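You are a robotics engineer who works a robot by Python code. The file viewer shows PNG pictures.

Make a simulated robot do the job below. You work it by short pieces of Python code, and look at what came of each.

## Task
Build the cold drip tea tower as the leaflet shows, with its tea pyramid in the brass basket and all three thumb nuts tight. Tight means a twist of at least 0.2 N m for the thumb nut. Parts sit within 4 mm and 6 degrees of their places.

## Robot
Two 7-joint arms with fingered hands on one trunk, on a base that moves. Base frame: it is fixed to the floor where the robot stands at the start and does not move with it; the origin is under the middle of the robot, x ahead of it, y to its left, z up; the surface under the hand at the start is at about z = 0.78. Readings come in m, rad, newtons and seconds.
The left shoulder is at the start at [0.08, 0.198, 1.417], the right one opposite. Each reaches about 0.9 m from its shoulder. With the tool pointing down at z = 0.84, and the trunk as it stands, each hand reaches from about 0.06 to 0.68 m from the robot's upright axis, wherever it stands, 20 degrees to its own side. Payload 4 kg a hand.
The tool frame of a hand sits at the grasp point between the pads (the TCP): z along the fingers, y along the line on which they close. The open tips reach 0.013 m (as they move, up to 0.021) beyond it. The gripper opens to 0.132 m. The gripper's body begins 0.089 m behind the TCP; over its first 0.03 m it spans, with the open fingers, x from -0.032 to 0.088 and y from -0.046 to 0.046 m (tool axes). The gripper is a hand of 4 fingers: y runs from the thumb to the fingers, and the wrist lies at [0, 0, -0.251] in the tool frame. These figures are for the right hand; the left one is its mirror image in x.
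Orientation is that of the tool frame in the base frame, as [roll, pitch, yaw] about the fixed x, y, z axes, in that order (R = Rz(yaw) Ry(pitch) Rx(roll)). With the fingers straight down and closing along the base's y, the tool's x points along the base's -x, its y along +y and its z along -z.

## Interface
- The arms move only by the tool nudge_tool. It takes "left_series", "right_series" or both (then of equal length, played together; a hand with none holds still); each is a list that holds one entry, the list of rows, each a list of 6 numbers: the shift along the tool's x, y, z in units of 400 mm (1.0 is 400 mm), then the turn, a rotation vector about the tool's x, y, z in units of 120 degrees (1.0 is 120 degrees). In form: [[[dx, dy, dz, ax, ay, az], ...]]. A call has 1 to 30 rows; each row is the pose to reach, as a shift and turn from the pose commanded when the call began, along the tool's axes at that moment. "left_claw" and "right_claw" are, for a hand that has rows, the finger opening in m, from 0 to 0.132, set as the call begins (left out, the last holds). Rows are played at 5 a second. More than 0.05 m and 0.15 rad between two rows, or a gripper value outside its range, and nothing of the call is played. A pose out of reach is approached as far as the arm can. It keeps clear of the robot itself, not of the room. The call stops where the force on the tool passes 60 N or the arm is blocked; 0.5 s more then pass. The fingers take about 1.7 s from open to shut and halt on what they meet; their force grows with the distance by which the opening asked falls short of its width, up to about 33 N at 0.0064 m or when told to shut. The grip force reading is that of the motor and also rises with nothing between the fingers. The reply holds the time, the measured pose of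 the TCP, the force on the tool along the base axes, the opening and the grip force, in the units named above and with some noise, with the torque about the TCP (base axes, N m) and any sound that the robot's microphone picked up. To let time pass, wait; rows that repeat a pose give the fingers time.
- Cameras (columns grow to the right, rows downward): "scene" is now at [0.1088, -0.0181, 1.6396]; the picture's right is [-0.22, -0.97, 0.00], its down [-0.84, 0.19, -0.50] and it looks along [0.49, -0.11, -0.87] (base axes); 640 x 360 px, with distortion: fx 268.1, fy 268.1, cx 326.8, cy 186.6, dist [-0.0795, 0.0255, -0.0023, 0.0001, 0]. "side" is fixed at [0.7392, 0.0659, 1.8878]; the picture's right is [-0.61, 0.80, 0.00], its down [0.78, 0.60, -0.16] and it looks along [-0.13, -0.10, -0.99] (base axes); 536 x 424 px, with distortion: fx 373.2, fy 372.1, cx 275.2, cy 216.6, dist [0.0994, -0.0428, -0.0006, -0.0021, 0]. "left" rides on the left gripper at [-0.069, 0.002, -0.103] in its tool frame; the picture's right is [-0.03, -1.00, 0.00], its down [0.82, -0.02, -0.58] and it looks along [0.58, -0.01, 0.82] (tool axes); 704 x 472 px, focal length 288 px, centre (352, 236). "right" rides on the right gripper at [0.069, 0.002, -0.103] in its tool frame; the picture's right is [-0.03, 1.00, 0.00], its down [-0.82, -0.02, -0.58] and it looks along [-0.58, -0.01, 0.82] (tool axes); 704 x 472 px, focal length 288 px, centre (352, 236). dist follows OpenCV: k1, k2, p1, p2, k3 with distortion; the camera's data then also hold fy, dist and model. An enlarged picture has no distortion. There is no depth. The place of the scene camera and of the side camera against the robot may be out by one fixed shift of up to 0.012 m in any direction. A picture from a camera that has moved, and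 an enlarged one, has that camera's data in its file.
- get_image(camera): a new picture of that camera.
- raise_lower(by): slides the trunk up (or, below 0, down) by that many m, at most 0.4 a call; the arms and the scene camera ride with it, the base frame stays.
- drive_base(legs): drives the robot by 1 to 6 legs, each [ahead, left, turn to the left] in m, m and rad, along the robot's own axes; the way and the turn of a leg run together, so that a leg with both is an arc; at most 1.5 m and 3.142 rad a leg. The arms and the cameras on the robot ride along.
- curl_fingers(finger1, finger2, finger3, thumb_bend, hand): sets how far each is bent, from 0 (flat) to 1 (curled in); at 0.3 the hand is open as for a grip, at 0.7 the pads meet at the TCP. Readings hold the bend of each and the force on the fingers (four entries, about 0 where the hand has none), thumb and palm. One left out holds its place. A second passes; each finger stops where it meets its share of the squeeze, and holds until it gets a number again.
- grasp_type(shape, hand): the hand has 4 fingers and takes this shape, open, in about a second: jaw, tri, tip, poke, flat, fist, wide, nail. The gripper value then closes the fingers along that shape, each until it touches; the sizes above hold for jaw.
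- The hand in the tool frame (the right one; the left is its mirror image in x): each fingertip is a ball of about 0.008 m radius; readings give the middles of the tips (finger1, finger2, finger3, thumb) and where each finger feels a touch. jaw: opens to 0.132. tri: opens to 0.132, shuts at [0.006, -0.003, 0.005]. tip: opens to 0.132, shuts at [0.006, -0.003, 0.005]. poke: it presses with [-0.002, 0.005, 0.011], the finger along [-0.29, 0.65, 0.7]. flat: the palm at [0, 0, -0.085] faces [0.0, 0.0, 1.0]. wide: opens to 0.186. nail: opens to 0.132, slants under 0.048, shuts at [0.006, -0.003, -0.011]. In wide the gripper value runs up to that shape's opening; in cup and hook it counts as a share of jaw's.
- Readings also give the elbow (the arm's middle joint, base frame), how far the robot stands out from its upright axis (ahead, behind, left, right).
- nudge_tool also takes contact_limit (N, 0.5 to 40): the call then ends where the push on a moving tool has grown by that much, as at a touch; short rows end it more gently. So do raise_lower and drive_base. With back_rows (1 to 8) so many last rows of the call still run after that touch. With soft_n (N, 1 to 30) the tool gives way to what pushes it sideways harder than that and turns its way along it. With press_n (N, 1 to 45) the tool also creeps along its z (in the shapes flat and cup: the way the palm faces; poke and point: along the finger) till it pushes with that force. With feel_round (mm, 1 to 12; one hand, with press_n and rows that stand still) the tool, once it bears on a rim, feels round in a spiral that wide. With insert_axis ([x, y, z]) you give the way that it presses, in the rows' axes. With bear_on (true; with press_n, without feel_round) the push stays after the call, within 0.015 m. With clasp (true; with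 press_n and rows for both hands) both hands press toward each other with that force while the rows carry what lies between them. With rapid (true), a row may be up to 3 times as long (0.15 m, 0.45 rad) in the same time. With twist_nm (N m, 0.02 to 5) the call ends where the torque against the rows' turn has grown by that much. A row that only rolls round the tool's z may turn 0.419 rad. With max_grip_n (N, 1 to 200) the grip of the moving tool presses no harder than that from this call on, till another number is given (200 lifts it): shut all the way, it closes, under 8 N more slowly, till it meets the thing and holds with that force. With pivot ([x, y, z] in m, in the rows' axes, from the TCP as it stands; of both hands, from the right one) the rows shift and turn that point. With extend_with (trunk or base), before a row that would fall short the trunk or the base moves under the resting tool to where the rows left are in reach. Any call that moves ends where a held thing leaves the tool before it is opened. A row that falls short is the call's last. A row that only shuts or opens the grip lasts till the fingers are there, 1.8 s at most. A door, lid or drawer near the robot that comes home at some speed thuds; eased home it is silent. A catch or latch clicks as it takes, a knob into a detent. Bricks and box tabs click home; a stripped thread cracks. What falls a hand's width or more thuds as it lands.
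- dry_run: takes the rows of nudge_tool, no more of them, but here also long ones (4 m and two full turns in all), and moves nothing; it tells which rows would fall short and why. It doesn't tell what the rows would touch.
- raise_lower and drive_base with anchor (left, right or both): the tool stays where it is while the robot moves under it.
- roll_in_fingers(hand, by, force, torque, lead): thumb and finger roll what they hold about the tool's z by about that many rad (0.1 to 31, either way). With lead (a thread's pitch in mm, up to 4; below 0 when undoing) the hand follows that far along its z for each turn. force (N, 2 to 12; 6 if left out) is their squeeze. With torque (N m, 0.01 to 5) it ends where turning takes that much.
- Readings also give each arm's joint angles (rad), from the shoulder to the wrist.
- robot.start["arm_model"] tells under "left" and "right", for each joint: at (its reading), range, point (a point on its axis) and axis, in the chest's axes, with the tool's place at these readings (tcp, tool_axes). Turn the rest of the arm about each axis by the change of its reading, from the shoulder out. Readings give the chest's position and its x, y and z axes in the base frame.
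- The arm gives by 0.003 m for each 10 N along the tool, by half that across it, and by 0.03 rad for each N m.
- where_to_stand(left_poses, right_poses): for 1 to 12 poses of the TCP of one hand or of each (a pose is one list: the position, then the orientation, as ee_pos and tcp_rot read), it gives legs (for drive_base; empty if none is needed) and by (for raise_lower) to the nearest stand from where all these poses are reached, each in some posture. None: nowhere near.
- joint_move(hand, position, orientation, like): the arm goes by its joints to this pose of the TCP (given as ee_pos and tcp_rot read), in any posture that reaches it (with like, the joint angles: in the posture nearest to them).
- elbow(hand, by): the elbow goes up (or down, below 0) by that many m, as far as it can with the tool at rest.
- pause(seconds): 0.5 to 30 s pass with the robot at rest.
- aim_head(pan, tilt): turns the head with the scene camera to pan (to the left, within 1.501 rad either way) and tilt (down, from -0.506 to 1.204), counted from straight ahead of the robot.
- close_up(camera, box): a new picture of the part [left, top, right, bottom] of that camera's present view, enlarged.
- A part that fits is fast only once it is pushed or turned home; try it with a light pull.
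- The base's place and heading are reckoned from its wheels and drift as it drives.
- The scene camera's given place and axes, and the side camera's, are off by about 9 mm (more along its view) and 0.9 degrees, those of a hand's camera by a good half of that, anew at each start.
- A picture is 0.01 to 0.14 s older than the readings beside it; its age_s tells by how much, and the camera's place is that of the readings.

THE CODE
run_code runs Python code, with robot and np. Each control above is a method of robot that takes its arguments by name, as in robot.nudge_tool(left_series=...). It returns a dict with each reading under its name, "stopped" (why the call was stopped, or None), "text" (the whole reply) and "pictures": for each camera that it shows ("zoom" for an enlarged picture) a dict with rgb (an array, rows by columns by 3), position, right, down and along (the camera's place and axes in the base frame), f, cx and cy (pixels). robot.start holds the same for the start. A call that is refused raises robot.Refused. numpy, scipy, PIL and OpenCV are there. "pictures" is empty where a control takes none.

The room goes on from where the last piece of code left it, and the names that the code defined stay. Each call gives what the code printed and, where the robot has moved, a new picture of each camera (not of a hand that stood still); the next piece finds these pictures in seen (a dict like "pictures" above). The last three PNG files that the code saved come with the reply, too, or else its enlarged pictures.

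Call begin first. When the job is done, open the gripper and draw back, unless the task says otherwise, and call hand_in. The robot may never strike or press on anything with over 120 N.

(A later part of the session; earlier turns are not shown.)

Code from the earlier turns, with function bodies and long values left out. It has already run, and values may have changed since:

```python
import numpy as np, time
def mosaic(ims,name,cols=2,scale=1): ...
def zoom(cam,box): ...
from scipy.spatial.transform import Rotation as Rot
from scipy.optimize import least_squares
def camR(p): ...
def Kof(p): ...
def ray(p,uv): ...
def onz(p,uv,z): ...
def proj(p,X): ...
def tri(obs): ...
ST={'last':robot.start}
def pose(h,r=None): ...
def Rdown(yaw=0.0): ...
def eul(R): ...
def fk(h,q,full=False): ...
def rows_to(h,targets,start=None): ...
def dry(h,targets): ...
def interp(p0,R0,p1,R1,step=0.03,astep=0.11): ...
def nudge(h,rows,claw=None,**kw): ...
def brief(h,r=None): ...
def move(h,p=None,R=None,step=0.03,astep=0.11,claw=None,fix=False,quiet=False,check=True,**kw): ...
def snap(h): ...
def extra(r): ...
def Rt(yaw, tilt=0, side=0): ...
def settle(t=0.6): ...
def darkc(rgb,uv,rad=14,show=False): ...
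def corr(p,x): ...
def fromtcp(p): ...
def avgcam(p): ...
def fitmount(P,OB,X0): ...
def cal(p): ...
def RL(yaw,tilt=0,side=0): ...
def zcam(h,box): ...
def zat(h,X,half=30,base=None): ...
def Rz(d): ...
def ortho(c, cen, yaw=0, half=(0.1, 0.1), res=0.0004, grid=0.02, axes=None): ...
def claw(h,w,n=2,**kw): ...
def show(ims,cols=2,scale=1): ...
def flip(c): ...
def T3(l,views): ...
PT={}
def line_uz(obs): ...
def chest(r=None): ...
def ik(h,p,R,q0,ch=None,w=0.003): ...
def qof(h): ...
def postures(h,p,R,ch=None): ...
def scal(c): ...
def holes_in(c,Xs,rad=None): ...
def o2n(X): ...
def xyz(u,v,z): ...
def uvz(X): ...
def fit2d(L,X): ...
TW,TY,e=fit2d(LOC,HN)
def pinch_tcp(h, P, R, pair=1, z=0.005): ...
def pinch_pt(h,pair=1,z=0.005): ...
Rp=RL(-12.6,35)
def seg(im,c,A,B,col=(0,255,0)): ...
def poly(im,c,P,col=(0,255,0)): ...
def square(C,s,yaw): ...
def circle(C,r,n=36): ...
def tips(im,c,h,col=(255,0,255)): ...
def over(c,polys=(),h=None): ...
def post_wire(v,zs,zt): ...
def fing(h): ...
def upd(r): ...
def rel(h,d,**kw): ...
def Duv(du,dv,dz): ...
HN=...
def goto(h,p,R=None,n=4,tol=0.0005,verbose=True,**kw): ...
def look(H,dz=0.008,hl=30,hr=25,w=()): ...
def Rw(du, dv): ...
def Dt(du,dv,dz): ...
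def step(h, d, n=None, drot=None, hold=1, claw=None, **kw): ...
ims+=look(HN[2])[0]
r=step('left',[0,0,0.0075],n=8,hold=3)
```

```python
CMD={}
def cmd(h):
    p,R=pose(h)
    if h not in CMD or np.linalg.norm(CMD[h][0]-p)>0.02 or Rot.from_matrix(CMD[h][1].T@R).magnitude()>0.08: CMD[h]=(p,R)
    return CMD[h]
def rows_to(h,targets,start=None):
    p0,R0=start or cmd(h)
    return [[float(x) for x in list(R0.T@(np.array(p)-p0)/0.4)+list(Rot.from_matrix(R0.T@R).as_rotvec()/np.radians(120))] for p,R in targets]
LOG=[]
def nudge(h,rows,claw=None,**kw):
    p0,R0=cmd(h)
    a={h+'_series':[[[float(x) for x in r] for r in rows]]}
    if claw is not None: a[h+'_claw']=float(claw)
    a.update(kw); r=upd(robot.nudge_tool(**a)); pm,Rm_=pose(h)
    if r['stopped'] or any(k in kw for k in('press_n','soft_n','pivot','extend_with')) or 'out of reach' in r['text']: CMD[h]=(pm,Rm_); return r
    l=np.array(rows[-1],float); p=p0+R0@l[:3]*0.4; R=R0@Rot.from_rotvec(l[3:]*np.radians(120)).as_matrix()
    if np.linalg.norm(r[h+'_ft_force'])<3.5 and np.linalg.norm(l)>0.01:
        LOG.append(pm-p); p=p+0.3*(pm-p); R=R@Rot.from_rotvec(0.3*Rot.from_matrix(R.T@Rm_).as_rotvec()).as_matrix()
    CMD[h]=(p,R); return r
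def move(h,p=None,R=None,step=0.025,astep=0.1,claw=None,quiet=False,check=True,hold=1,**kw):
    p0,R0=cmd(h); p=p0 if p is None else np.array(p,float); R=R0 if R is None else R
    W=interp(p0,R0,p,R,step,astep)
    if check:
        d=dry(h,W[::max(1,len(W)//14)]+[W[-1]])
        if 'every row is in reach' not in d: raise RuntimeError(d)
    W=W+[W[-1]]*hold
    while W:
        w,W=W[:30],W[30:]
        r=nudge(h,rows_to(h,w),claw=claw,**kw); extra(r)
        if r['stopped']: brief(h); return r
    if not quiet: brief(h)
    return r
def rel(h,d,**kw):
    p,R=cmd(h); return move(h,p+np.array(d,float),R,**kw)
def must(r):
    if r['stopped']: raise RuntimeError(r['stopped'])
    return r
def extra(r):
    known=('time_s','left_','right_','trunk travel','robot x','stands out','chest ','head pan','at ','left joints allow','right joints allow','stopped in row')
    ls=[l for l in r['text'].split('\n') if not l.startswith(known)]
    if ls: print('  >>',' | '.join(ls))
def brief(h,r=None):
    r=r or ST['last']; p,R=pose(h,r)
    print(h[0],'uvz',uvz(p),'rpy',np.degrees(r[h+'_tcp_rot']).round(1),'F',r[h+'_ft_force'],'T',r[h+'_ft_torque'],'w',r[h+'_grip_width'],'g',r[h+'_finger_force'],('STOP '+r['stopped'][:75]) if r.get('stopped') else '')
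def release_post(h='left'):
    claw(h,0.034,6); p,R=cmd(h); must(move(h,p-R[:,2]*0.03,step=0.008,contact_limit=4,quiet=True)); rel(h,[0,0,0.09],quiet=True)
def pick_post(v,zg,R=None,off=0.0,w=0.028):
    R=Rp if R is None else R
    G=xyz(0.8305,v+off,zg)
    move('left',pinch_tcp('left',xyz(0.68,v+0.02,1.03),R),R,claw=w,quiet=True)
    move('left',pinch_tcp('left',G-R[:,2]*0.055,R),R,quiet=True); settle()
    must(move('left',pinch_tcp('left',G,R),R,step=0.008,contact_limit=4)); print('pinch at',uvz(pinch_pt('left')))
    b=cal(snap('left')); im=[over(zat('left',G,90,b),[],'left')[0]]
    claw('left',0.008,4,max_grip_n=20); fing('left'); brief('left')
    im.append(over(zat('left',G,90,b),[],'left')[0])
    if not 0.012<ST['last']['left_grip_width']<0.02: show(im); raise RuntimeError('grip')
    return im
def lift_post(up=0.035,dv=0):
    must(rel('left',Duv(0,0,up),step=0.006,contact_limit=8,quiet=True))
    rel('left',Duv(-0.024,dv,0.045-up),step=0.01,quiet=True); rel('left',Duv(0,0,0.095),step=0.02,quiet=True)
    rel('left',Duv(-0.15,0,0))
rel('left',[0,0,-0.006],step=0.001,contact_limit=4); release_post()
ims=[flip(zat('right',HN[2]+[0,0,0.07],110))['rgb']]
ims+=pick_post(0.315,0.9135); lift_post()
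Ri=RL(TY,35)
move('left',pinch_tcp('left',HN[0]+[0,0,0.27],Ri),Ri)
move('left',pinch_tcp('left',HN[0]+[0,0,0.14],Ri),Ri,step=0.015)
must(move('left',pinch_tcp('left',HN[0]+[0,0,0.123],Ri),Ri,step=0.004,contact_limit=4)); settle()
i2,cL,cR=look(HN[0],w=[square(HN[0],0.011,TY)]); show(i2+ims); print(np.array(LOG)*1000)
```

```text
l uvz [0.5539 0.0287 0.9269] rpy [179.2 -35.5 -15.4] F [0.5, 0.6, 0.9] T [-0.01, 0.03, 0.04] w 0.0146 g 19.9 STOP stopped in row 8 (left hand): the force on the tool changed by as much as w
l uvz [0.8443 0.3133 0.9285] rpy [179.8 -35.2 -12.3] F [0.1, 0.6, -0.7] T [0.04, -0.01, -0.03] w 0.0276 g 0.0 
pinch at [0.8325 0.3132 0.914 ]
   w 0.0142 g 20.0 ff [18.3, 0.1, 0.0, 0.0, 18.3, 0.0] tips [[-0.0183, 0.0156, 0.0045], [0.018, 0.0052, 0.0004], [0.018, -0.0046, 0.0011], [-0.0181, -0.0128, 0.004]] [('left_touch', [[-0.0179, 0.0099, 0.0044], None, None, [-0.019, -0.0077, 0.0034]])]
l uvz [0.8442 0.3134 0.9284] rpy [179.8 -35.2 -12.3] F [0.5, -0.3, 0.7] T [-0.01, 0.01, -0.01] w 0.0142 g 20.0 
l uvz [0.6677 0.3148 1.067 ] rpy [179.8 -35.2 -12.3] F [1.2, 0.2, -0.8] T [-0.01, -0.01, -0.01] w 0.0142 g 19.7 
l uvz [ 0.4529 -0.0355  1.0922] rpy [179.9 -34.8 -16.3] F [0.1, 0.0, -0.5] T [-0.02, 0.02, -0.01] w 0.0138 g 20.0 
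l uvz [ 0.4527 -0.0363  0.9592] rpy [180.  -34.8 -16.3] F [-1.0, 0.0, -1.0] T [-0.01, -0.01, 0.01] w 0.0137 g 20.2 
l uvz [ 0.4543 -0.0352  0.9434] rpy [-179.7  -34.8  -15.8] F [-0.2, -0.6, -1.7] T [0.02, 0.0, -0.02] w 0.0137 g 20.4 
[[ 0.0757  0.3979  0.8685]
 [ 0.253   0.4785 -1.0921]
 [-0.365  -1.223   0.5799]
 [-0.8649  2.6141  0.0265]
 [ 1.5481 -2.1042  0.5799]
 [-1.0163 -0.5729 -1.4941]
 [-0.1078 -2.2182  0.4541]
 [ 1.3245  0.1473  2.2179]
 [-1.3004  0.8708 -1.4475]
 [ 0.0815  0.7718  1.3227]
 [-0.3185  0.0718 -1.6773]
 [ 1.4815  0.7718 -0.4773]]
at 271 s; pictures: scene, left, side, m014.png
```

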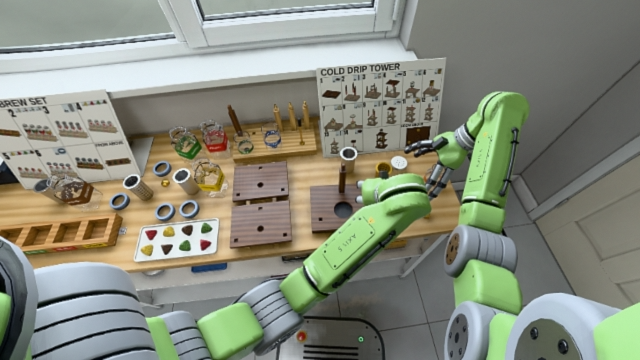

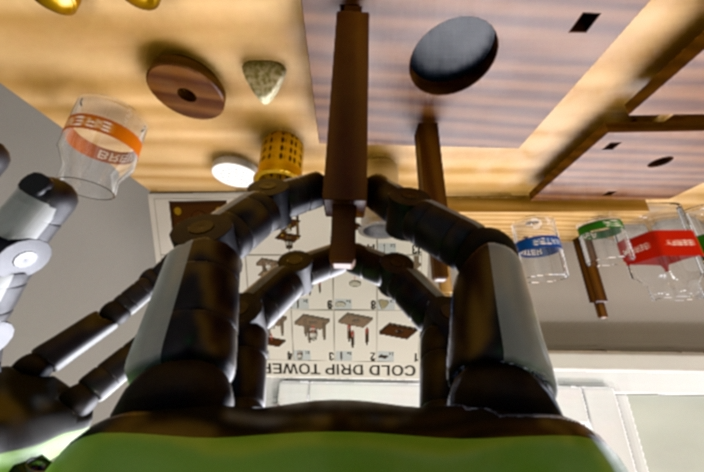

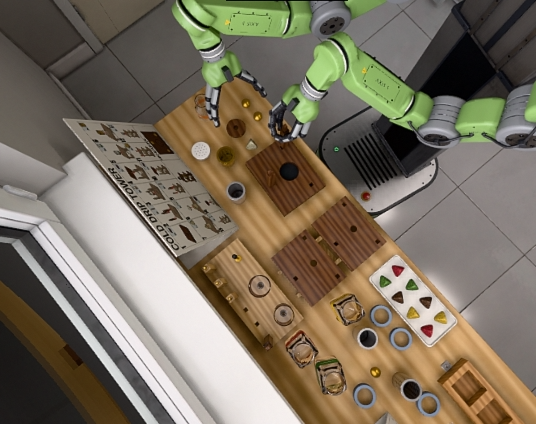

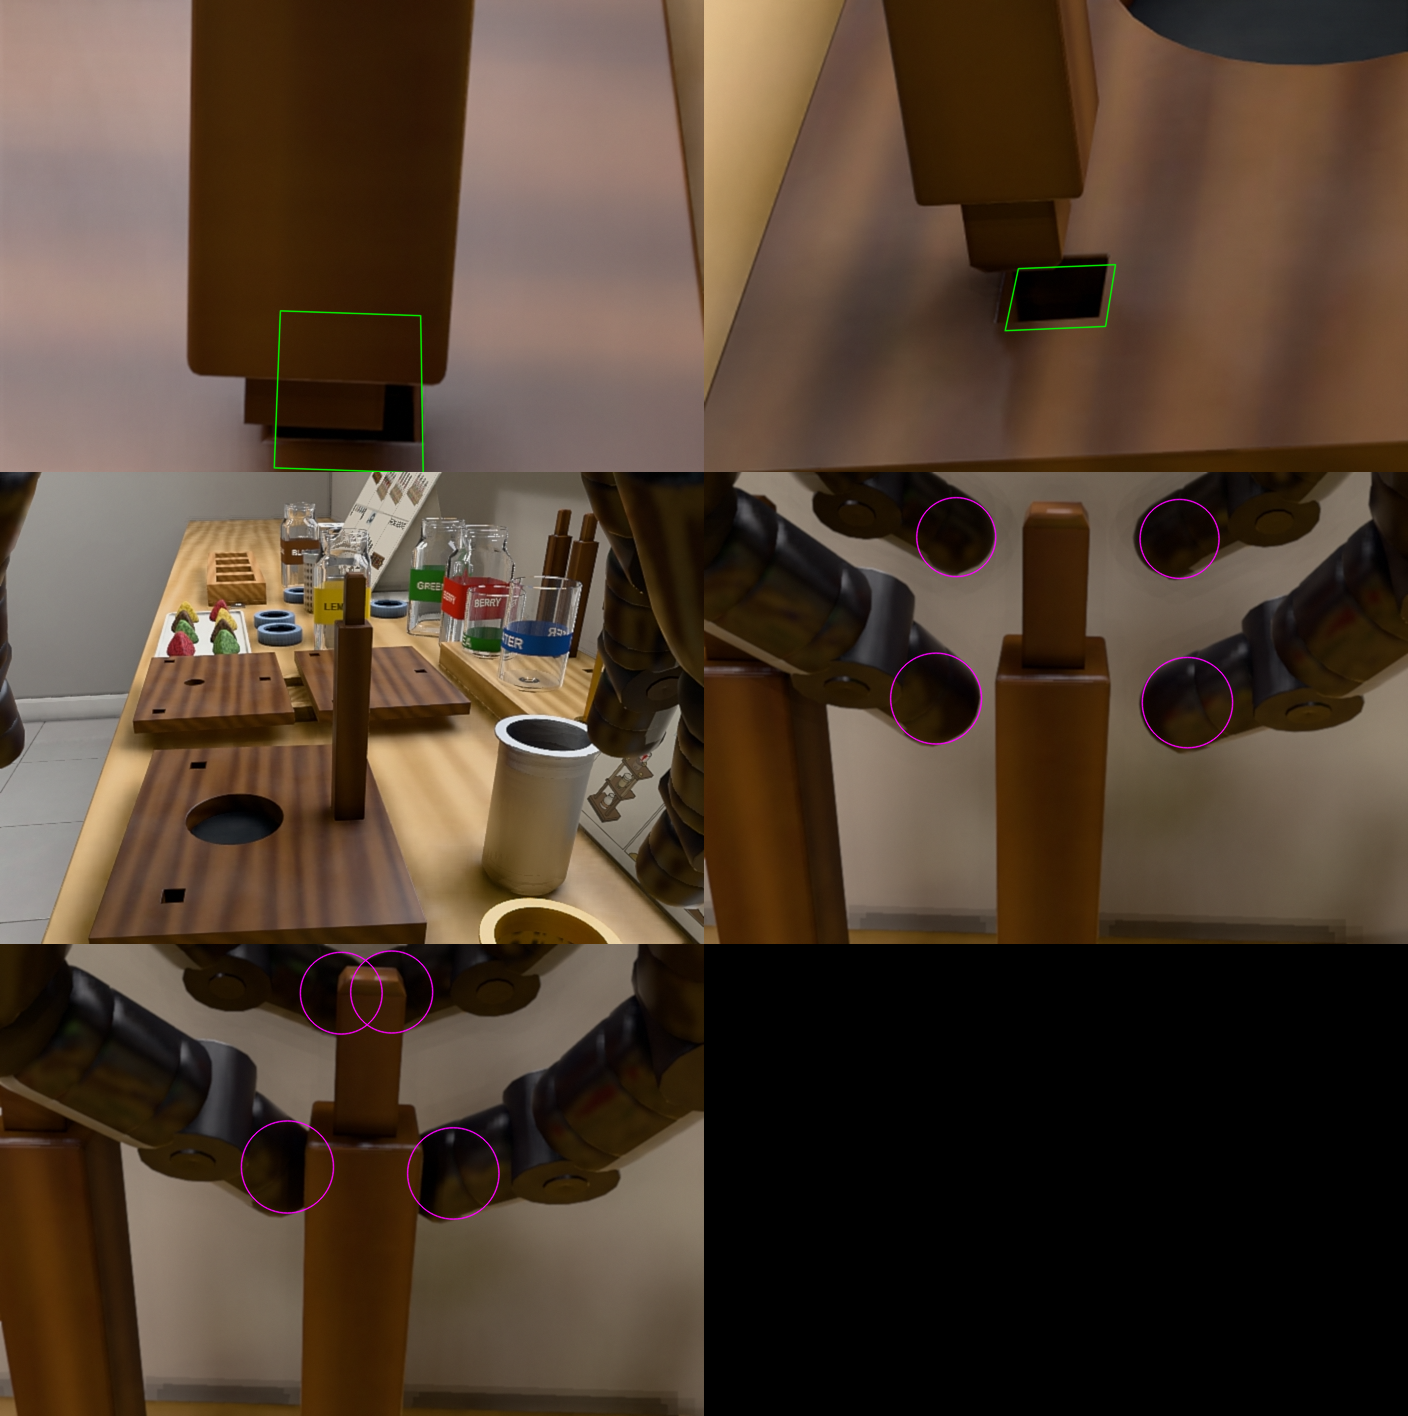

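```python
def adjust(h,d=(0,0,0),rot=(0,0,0),about=None,**kw):
    # shift (tower axes, mm) and turn (tower axes, degrees) about a point
    p,R=cmd(h); Q=Rot.from_rotvec(Rz(TY)@np.radians(rot)).as_matrix(); c=p if about is None else np.array(about)
    kw.setdefault('step',0.003); kw.setdefault('hold',2); kw.setdefault('check',False)
    return move(h,c+Q@(p-c)+Dt(*d)/1000,Q@R,**kw)
adjust('left',(2.0,0,-1),(-1.0,-0.3,0),pinch_pt('left'))
i2,cL,cR=look(HN[0]); show(i2)
```

```text
l uvz [ 0.4542 -0.0361  0.9424] rpy [179.  -35.4 -15.3] F [0.1, -0.2, -0.5] T [0.0, 0.0, -0.02] w 0.0137 g 20.3
at 271 s; pictures: scene, side, m015.png
```

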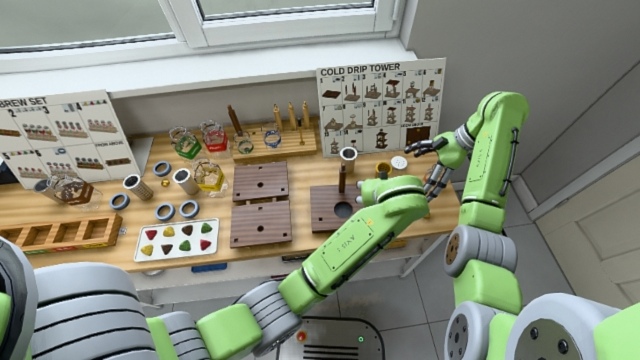

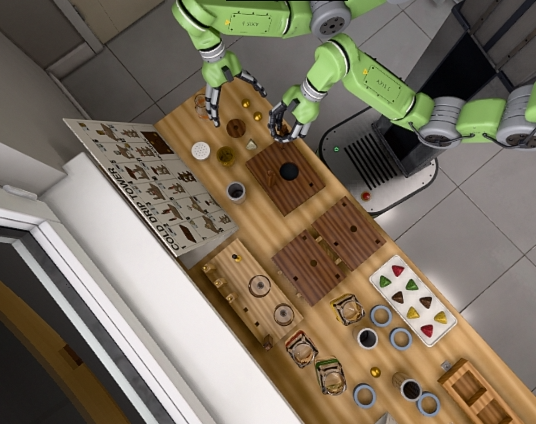

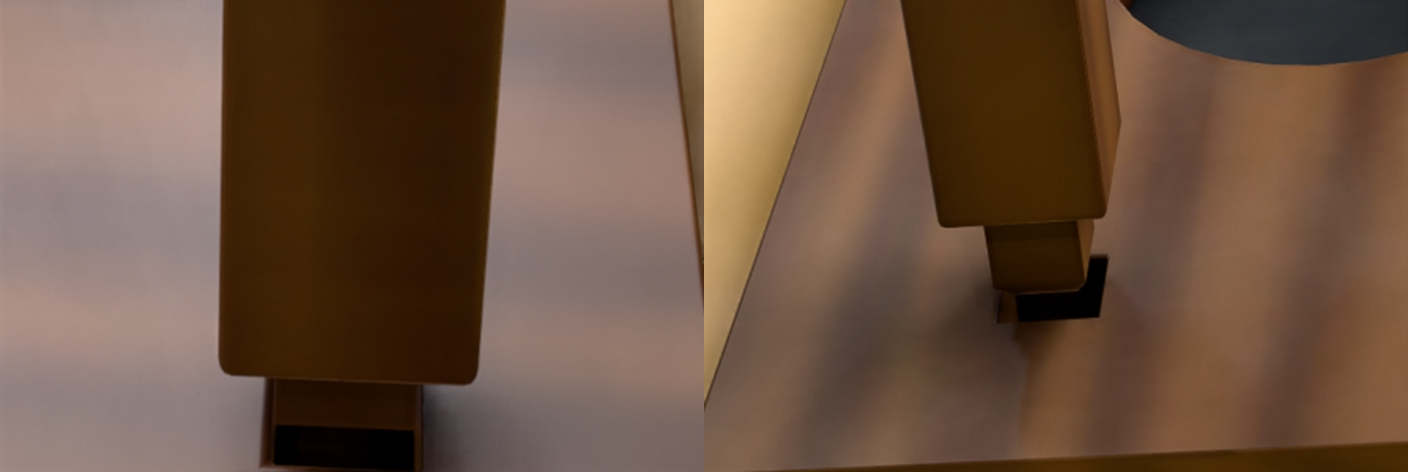

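```python
adjust('left',(0.5,0,0))
r=rel('left',[0,0,-0.024],step=0.0015,contact_limit=7); h0=(pinch_pt('left')-HN[0])[2]; print(h0)
ims=look(HN[0])[0]
if h0<0.109:
    release_post()
    ims+=pick_post(0.3655,0.9135); lift_post(dv=-0.005)
    move('left',pinch_tcp('left',HN[1]+Dt(0,0.03,0.26),Ri),Ri)
    move('left',pinch_tcp('left',HN[1]+[0,0,0.14],Ri),Ri,step=0.015)
    must(move('left',pinch_tcp('left',HN[1]+[0,0,0.123],Ri),Ri,step=0.004,contact_limit=4)); settle()
    i2,cL,cR=look(HN[1],hr=20,w=[square(HN[1],0.011,TY)]); ims=i2+ims
show(ims)
```

```text
l uvz [ 0.4548 -0.0345  0.9413] rpy [179.1 -35.5 -15.2] F [-0.7, -0.3, -0.2] T [0.01, -0.01, -0.02] w 0.0137 g 20.3 
l uvz [ 0.4563 -0.0348  0.9264] rpy [179.  -35.4 -15.2] F [1.0, 0.5, 2.5] T [0.0, 0.01, 0.01] w 0.0137 g 19.7 STOP stopped in row 15 (left hand): the force on the tool changed by as much as 
0.10545070249347965
l uvz [0.8424 0.3646 0.9275] rpy [-179.9  -34.8  -12.6] F [-0.7, -0.1, 0.1] T [-0.03, -0.01, 0.03] w 0.027 g 0.1 
pinch at [0.8305 0.3646 0.9131]
   w 0.0123 g 19.6 ff [17.7, 0.2, 0.0, 0.0, 18.0, 0.0] tips [[-0.018, 0.0138, 0.0043], [0.0183, 0.0061, 0.0022], [0.0182, -0.0041, 0.0015], [-0.019, -0.0142, 0.0043]] [('left_touch', [[-0.0198, 0.0085, 0.0046], None, None, [-0.0189, -0.009, 0.0055]])]
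l uvz [0.8424 0.3648 0.9277] rpy [-180.   -34.9  -12.8] F [0.1, 0.5, 0.7] T [0.03, 0.01, 0.01] w 0.0123 g 19.6 
l uvz [0.6658 0.3596 1.0665] rpy [-180.   -35.   -12.6] F [-0.1, 0.0, -0.3] T [0.0, -0.01, 0.0] w 0.0122 g 20.3 
l uvz [0.4643 0.1368 1.0839] rpy [-179.8  -34.7  -16. ] F [-0.2, -0.6, 0.1] T [0.0, 0.01, -0.01] w 0.0124 g 20.2 
l uvz [0.4639 0.1065 0.9599] rpy [179.7 -35.1 -15.7] F [-0.2, 0.2, -1.4] T [0.0, 0.0, -0.01] w 0.0124 g 19.4 
l uvz [0.4623 0.1076 0.9434] rpy [179.7 -35.1 -15.7] F [-0.6, 0.0, 0.2] T [0.02, 0.01, 0.01] w 0.0124 g 19.8
at 308 s; pictures: scene, left, side, m016.png
```

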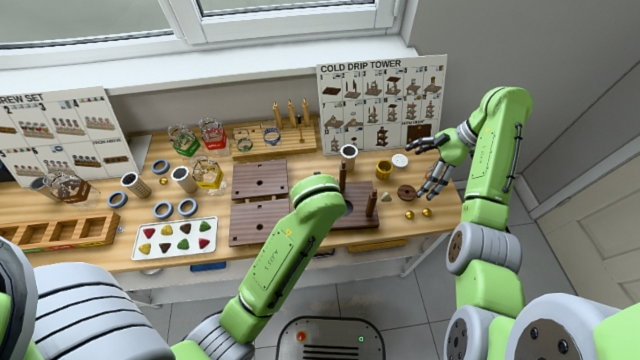

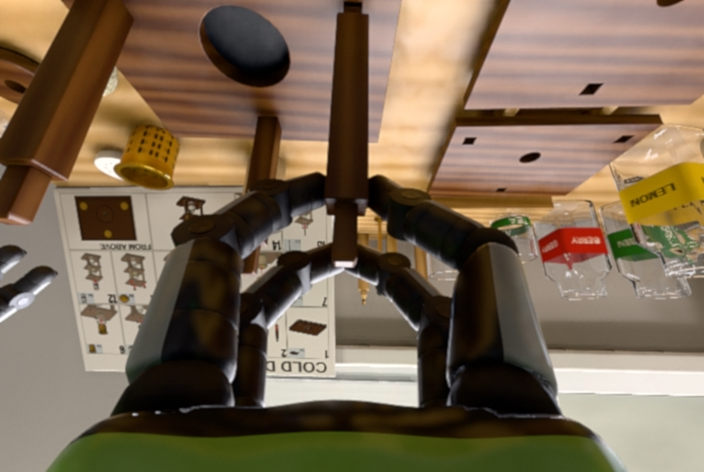

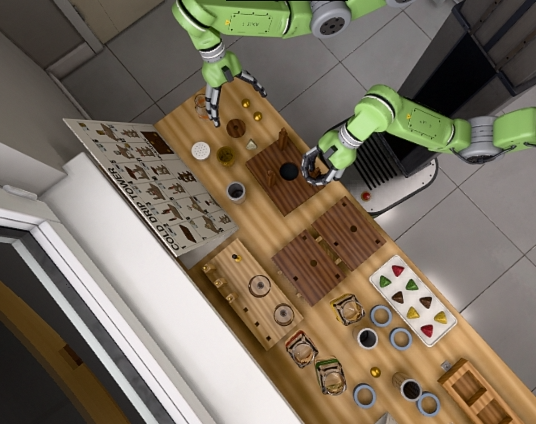

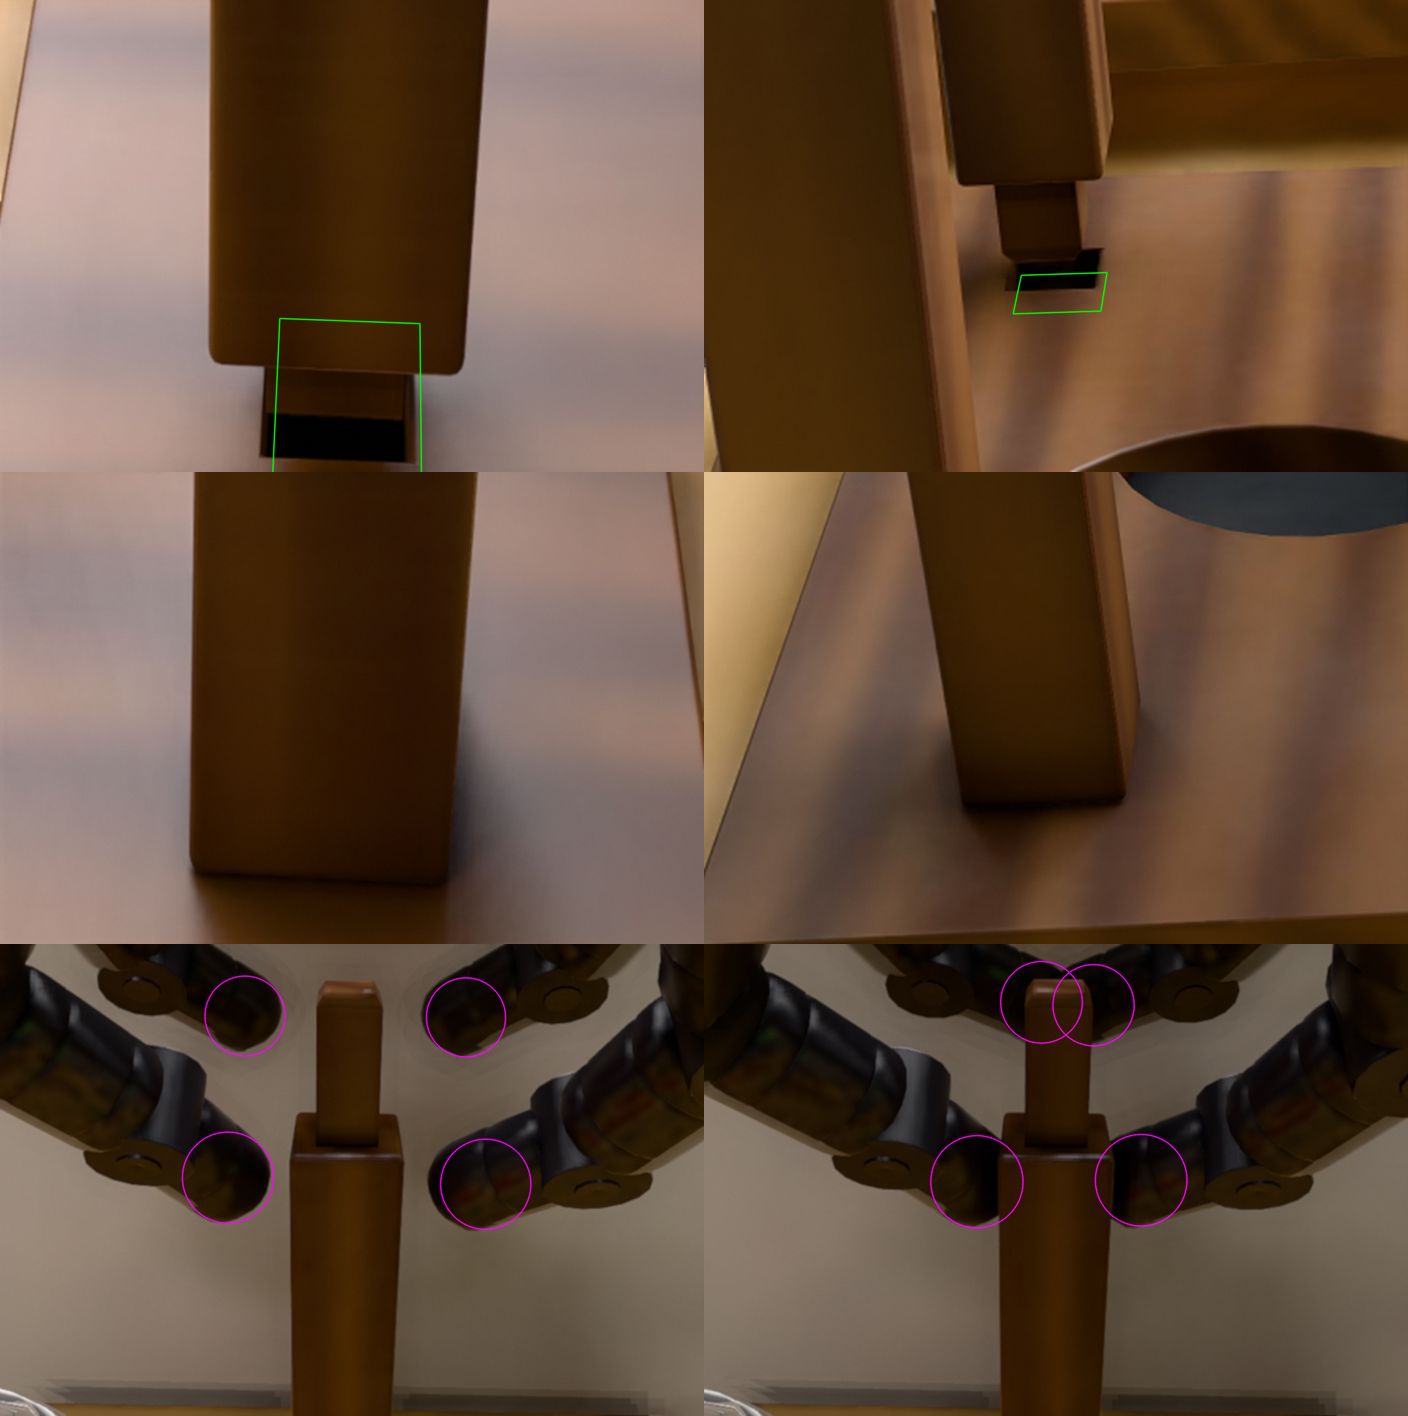

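```python
adjust('left',(0.6,0,0))
r=rel('left',[0,0,-0.024],step=0.0015,contact_limit=7); h0=(pinch_pt('left')-HN[1])[2]; print(h0)
ims=look(HN[1],hr=20)[0]
if h0<0.109:
    release_post(); move('left',xyz(0.52,0.30,1.02),RL(-30,30),claw=0.132)
    ims=[flip(zat('right',TW+[0,0,0.07],120))['rgb']]
    move('right',xyz(0.47,-0.19,0.98),Rt(20,10))
    V=[]
    for P,R in ((xyz(0.42,-0.22,0.93),Rt(-30,10)),(xyz(0.50,-0.17,0.95),Rt(-85,5))):
        move('right',P,R); settle(); b=cal(snap('right')); V.append(flip(b)); V.append(flip(zat('right',xyz(0.53,-0.295,0.82),60,b)))
    ims=[v['rgb'] for v in V]+ims
show(ims)
```

```text
l uvz [0.4622 0.1074 0.943 ] rpy [179.8 -35.2 -15.6] F [0.0, 0.4, -0.7] T [0.03, -0.02, 0.03] w 0.0124 g 20.5 
l uvz [0.4621 0.1063 0.9276] rpy [179.8 -35.2 -15.6] F [-0.2, 0.3, 2.2] T [0.02, 0.0, -0.02] w 0.0125 g 19.8 STOP stopped in row 16 (left hand): the force on the tool changed by as much as 
0.1066737727848176
l uvz [0.5203 0.3007 1.0194] rpy [-179.9  -30.1  -30.4] F [0.2, -1.0, -0.9] T [-0.01, 0.02, 0.0] w 0.1314 g 0.0 
r uvz [ 0.4706 -0.1907  0.98  ] rpy [-180.    10.  -159.9] F [1.1, -1.0, 0.2] T [0.0, 0.01, 0.0] w 0.1317 g 0.1 
r uvz [ 0.4164 -0.2179  0.9315] rpy [180.    9.8 149.9] F [0.4, -0.4, 0.2] T [-0.02, 0.01, 0.01] w 0.1317 g 0.0 
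r uvz [ 0.4996 -0.1693  0.9506] rpy [179.7   5.2  94.9] F [-0.4, 0.5, 1.0] T [0.03, -0.01, -0.01] w 0.1317 g 0.1
at 328 s; pictures: scene, right, left, side, m017.png
```

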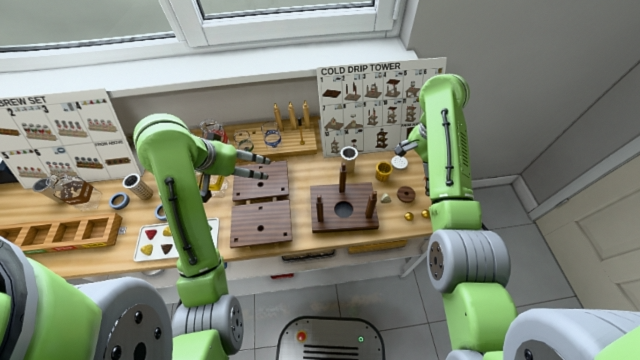

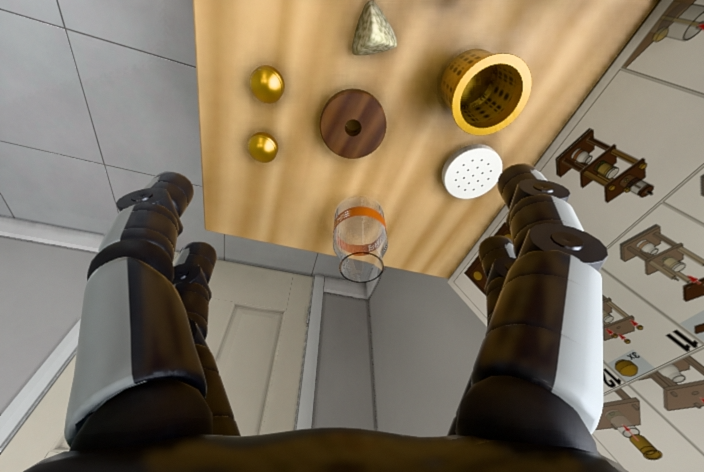

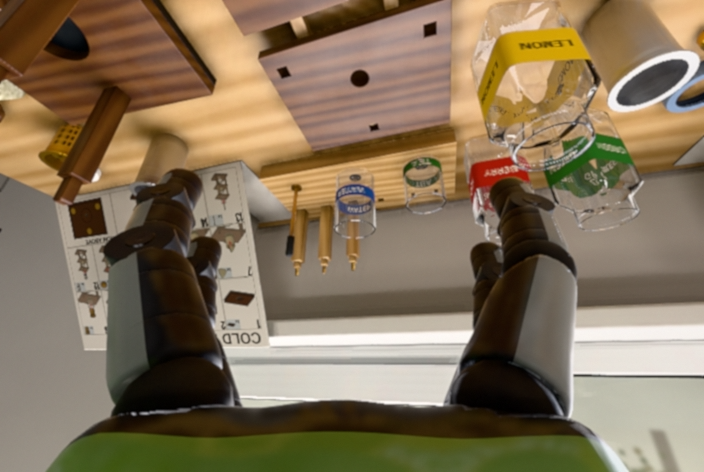

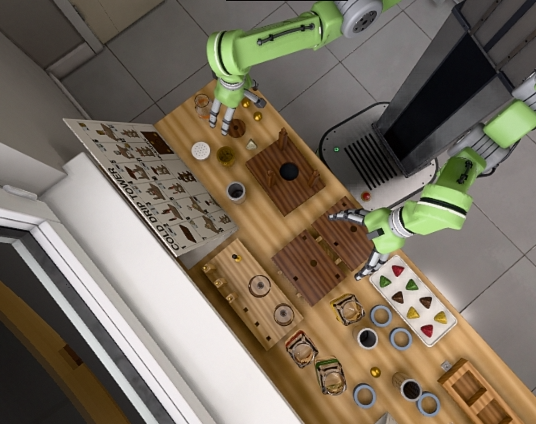

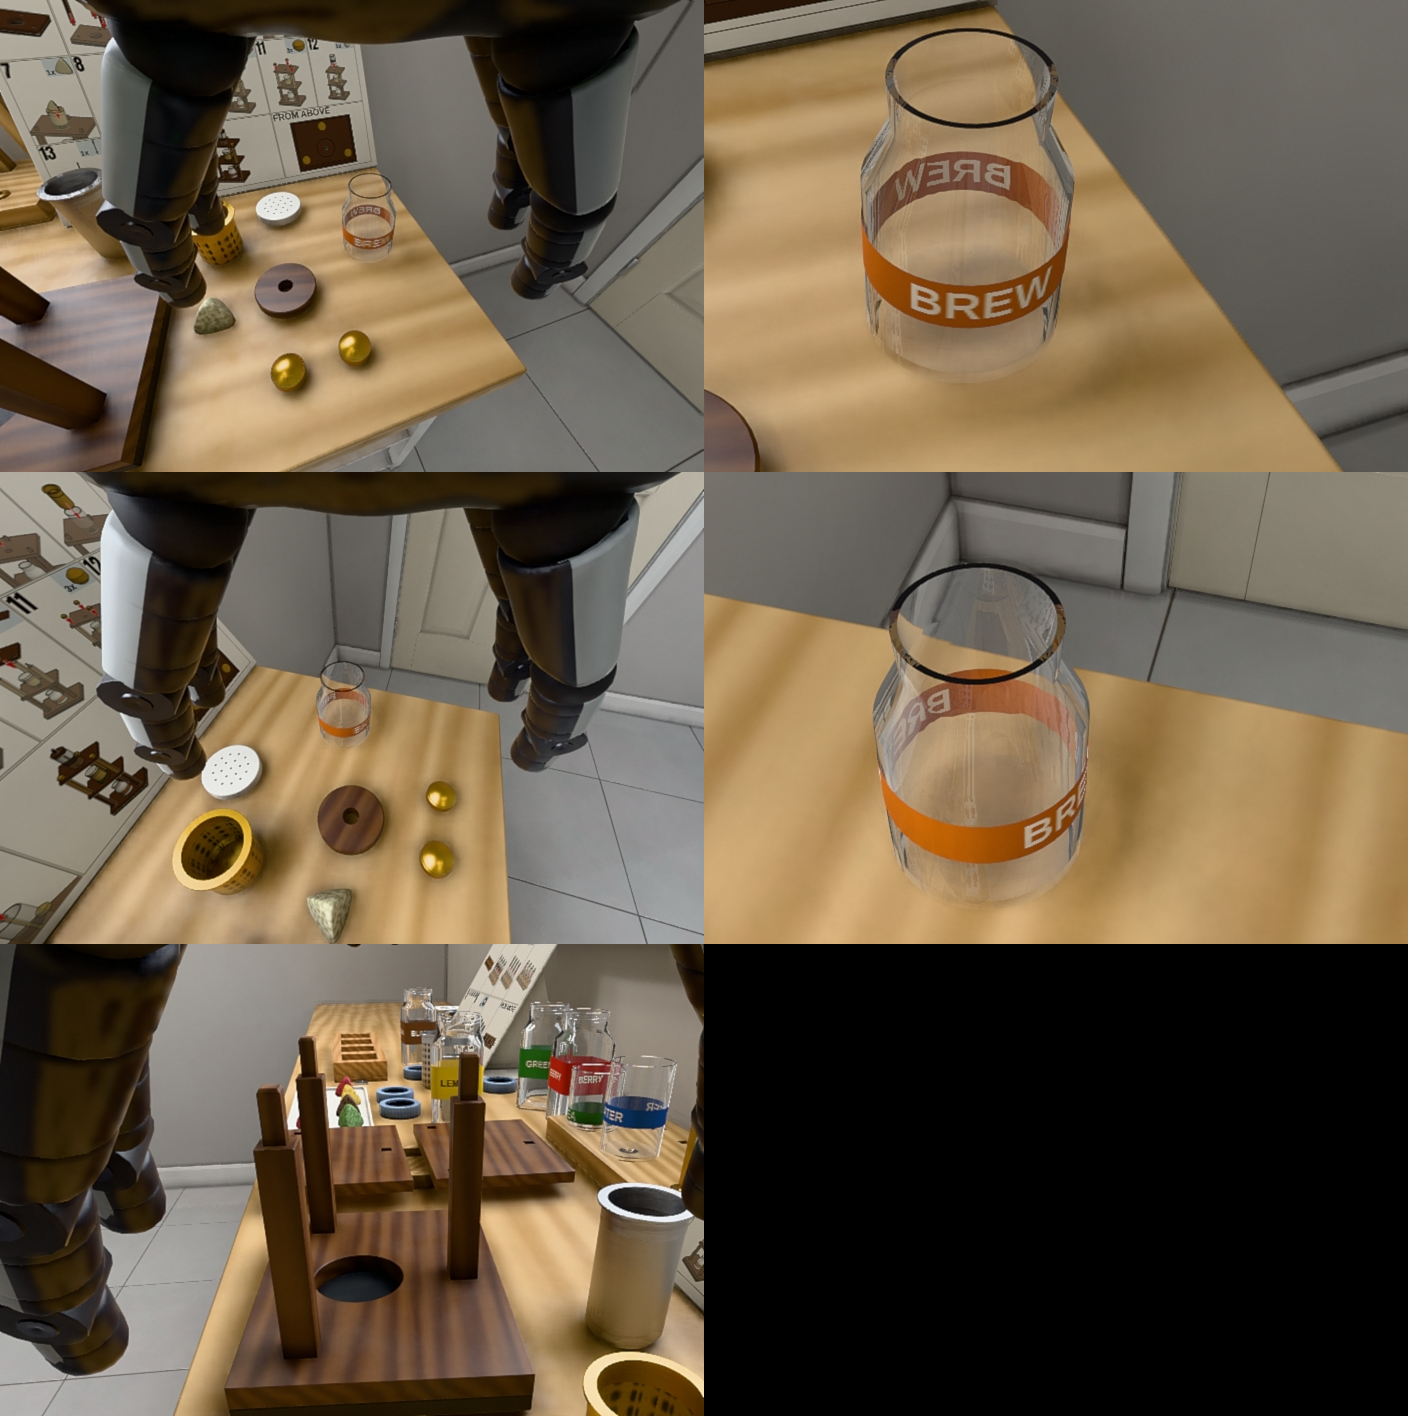

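```python
def fitcircle(obs,z0=0.85,z=None):
    pts=[(c,(u%704,v%472)) for c,l in obs for u,v in l]
    def res(x):
        zz=x[2] if z is None else z
        return np.array([np.linalg.norm(onz(c,uv,zz)[:2]-x[:2])-x[3] for c,uv in pts]+[(x[2]-zz)])
    P=np.array([onz(c,uv,z0 if z is None else z) for c,uv in pts]); m=P.mean(0)
    s=least_squares(res,[m[0],m[1],m[2],0.025],x_scale=0.001)
    print('circle uvz',uvz(s.x[:3]),'r',round(s.x[3],4),'rms mm',round(1000*np.sqrt(np.mean(s.fun**2)),2)); return s.x[:3],s.x[3]
CAR,rc=fitcircle([(V[1],[(885,78),(1058,80),(970,29),(975,128)]),(V[3],[(889,624),(1066,624),(975,562),(980,685)])])
fitcircle([(V[1],[(862,238),(1068,235),(970,152),(968,285)]),(V[3],[(880,760),(1088,750),(985,670),(982,827)])])
BAS,_=fitcircle([(V[2],[(173,858),(251,843),(218,809),(207,891)])],z=0.835)
DISC,_=fitcircle([(V[0],[(256,207),(300,205),(278,193),(278,220)]),(V[2],[(202,772),(262,768),(234,745),(228,795)])],0.79)
LID,_=fitcircle([(V[0],[(255,288),(316,286),(286,263),(286,311)]),(V[2],[(318,818),(383,818),(351,785),(351,850)])],0.79)
for k,l in {'nutA':[(355,347),(441,796)],'nutB':[(288,371),(436,859)],'lid hole':[(286,286),(351,816)]}.items():
    X,e=T3(l,[V[0],V[2]]); PT[k]=X; print(k,uvz(X),e)
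cb=[CAR[0],CAR[1]]
w=[circle(CAR,rc),circle([*cb,0.783],0.025),circle([*cb,0.835],0.027)]
show([over(flip(V[1]),w)[0],over(flip(V[3]),w)[0]])
```

```text
circle uvz [ 0.5452 -0.2757  0.8653] r 0.0212 rms mm 0.27
circle uvz [ 0.5445 -0.2752  0.8206] r 0.028 rms mm 0.7
circle uvz [ 0.5895 -0.1149  0.835 ] r 0.0265 rms mm 0.32
circle uvz [ 0.6336 -0.1884  0.7946] r 0.0282 rms mm 0.61
circle uvz [ 0.5079 -0.177   0.7943] r 0.0288 rms mm 0.37
nutA [ 0.4312 -0.2214  0.7871] [0.1, 0.1]
nutB [ 0.4302 -0.1646  0.787 ] [0.3, 0.3]
lid hole [ 0.5074 -0.1768  0.7936] [0.1, 0.1]
at 328 s; pictures: m018.png
```

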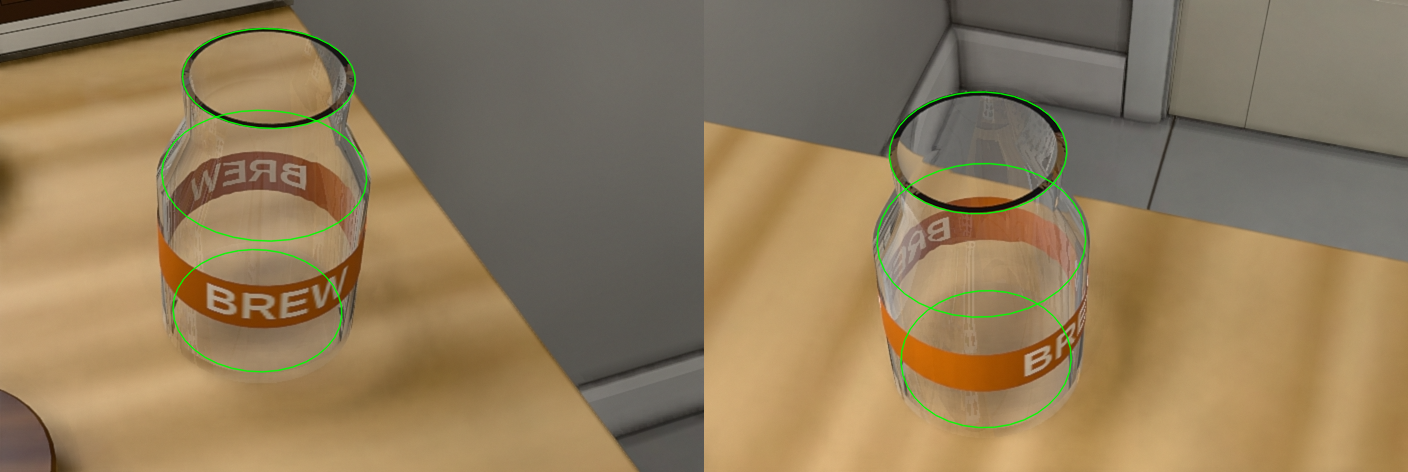

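```python
def trunk(by):
    r=upd(robot.raise_lower(by=by,anchor='both')); extra(r); print('trunk',r['stopped'],r['chest position']); CMD.clear()
trunk(0.05)
Rc=Rt(TY+21); C=np.array([CAR[0],CAR[1],0])
print(dry('right',[(C+[0,0,z],Rc) for z in(0.95,0.862,1.04)]+[(TW*[1,1,0]+[0,0,z],Rc) for z in(1.04,0.87)]))
move('right',C+[0,0,0.95],Rc,claw=0.06)
move('right',C+[0,0,0.895],Rc,step=0.015); settle()
c=zat('right',C+[0,0,0.865],110); im,cf=over(c,[circle(CAR,rc)],'right'); show([im],1)
```

```text
>> right hand out of reach, approached as far as the arm can: row 1
trunk None [0.0354, 0.1345, 1.348]
every row is in reach
r uvz [ 0.5449 -0.2748  0.9489] rpy [ 179.8    0.2 -175.1] F [0.2, 0.2, -0.3] T [0.03, 0.0, 0.0] w 0.06 g 0.2 
r uvz [ 0.5453 -0.2772  0.8947] rpy [ 179.8    0.2 -175.1] F [0.0, -0.4, -0.1] T [0.01, -0.01, 0.01] w 0.06 g 0.0
at 336 s; pictures: scene, right, side, m019.png
```

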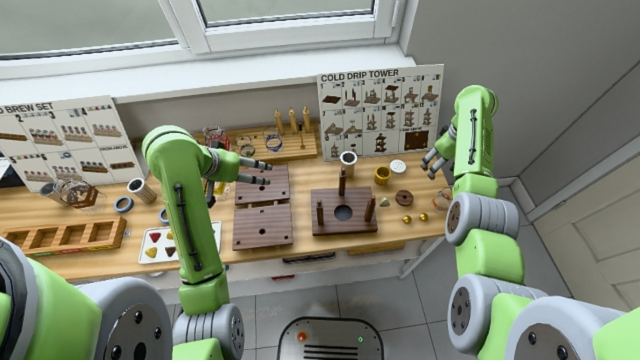

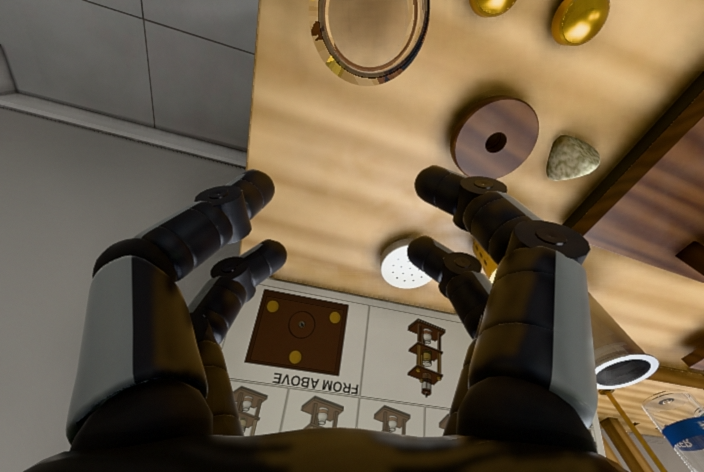

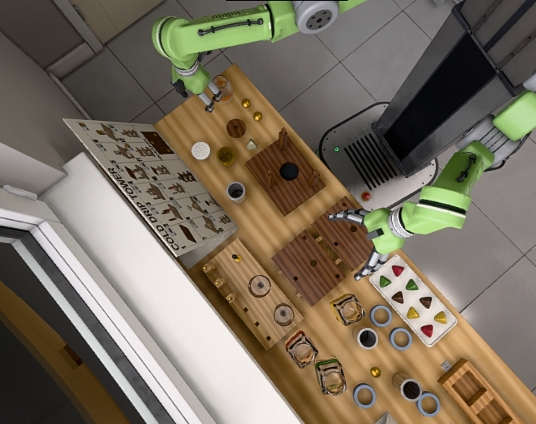

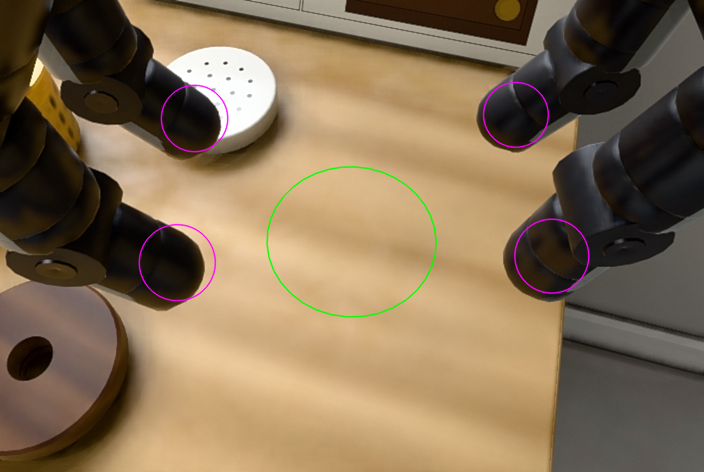

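```python
print(ST['last']['text'])
a=zoom('side',[185,55,275,126]); b=zoom('scene',[390,160,490,230]); c=zcam('right',[250,0,500,168])
show([a['rgb'],b['rgb'],flip(c)['rgb']])
```

```text
time_s: 336.3
left_ee_pos: [0.5762, 0.1816, 1.0196]
left_tcp_rot: [-3.137, -0.519, -0.528]
left_ft_force: [-0.4, -0.4, -0.6]
left_mean force: [0.25, 0.26, 0.13]
left_ft_torque: [-0.02, 0.03, -0.01]
left_grip_width: 0.1314
left_finger_force: 0.0
left_shape: jaw
left_bend: [0.3, 0.3, 0.3, 0.3]
left_finger forces: [0.1, 0.1, 0.1, 0.0, 0.0, 0.1]
left_fingertips: [[-0.0185, 0.0741, 0.0052], [0.0183, 0.0737, 0.0069], [0.0183, -0.0747, 0.0056], [-0.018, -0.0742, 0.0061]]
left_joint angles: [0.243, -0.497, 0.986, 1.785, 0.979, -2.224, -1.075]
left_elbow: [0.2127, 0.2809, 1.0688]
right_ee_pos: [0.4728, -0.388, 0.8949]
right_tcp_rot: [3.138, 0.003, -3.056]
right_ft_force: [-0.1, 0.6, -0.6]
right_mean force: [0.05, 0.03, 0.4]
right_ft_torque: [-0.01, -0.01, -0.03]
right_grip_width: 0.06
right_finger_force: 0.1
right_shape: jaw
right_bend: [0.52, 0.52, 0.52, 0.52]
right_finger forces: [0.0, 0.0, 0.0, 0.1, 0.0, 0.0]
right_fingertips: [[0.0183, 0.0374, 0.0053], [-0.0183, 0.0379, 0.0044], [-0.0183, -0.0378, 0.005], [0.0185, -0.0381, 0.0052]]
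right_joint angles: [0.223, 0.393, 0.672, 0.637, 0.719, -2.1, -1.552]
right_elbow: [0.2183, -0.2111, 1.1414]
trunk travel left (down, up): [-0.757, 0.083]
robot x, y, heading: [0.0315, 0.1332, -0.39]
stands out: [0.662, 0.275, 0.335, 0.392]
chest position: [0.0357, 0.1325, 1.3476]
chest axes: [[0.9253, -0.3793, -0.0023], [0.3793, 0.9253, 0.0003], [0.002, -0.0011, 1.0]]
head pan, tilt: [0.051, 1.002]
at 336 s; pictures: m020.png
```

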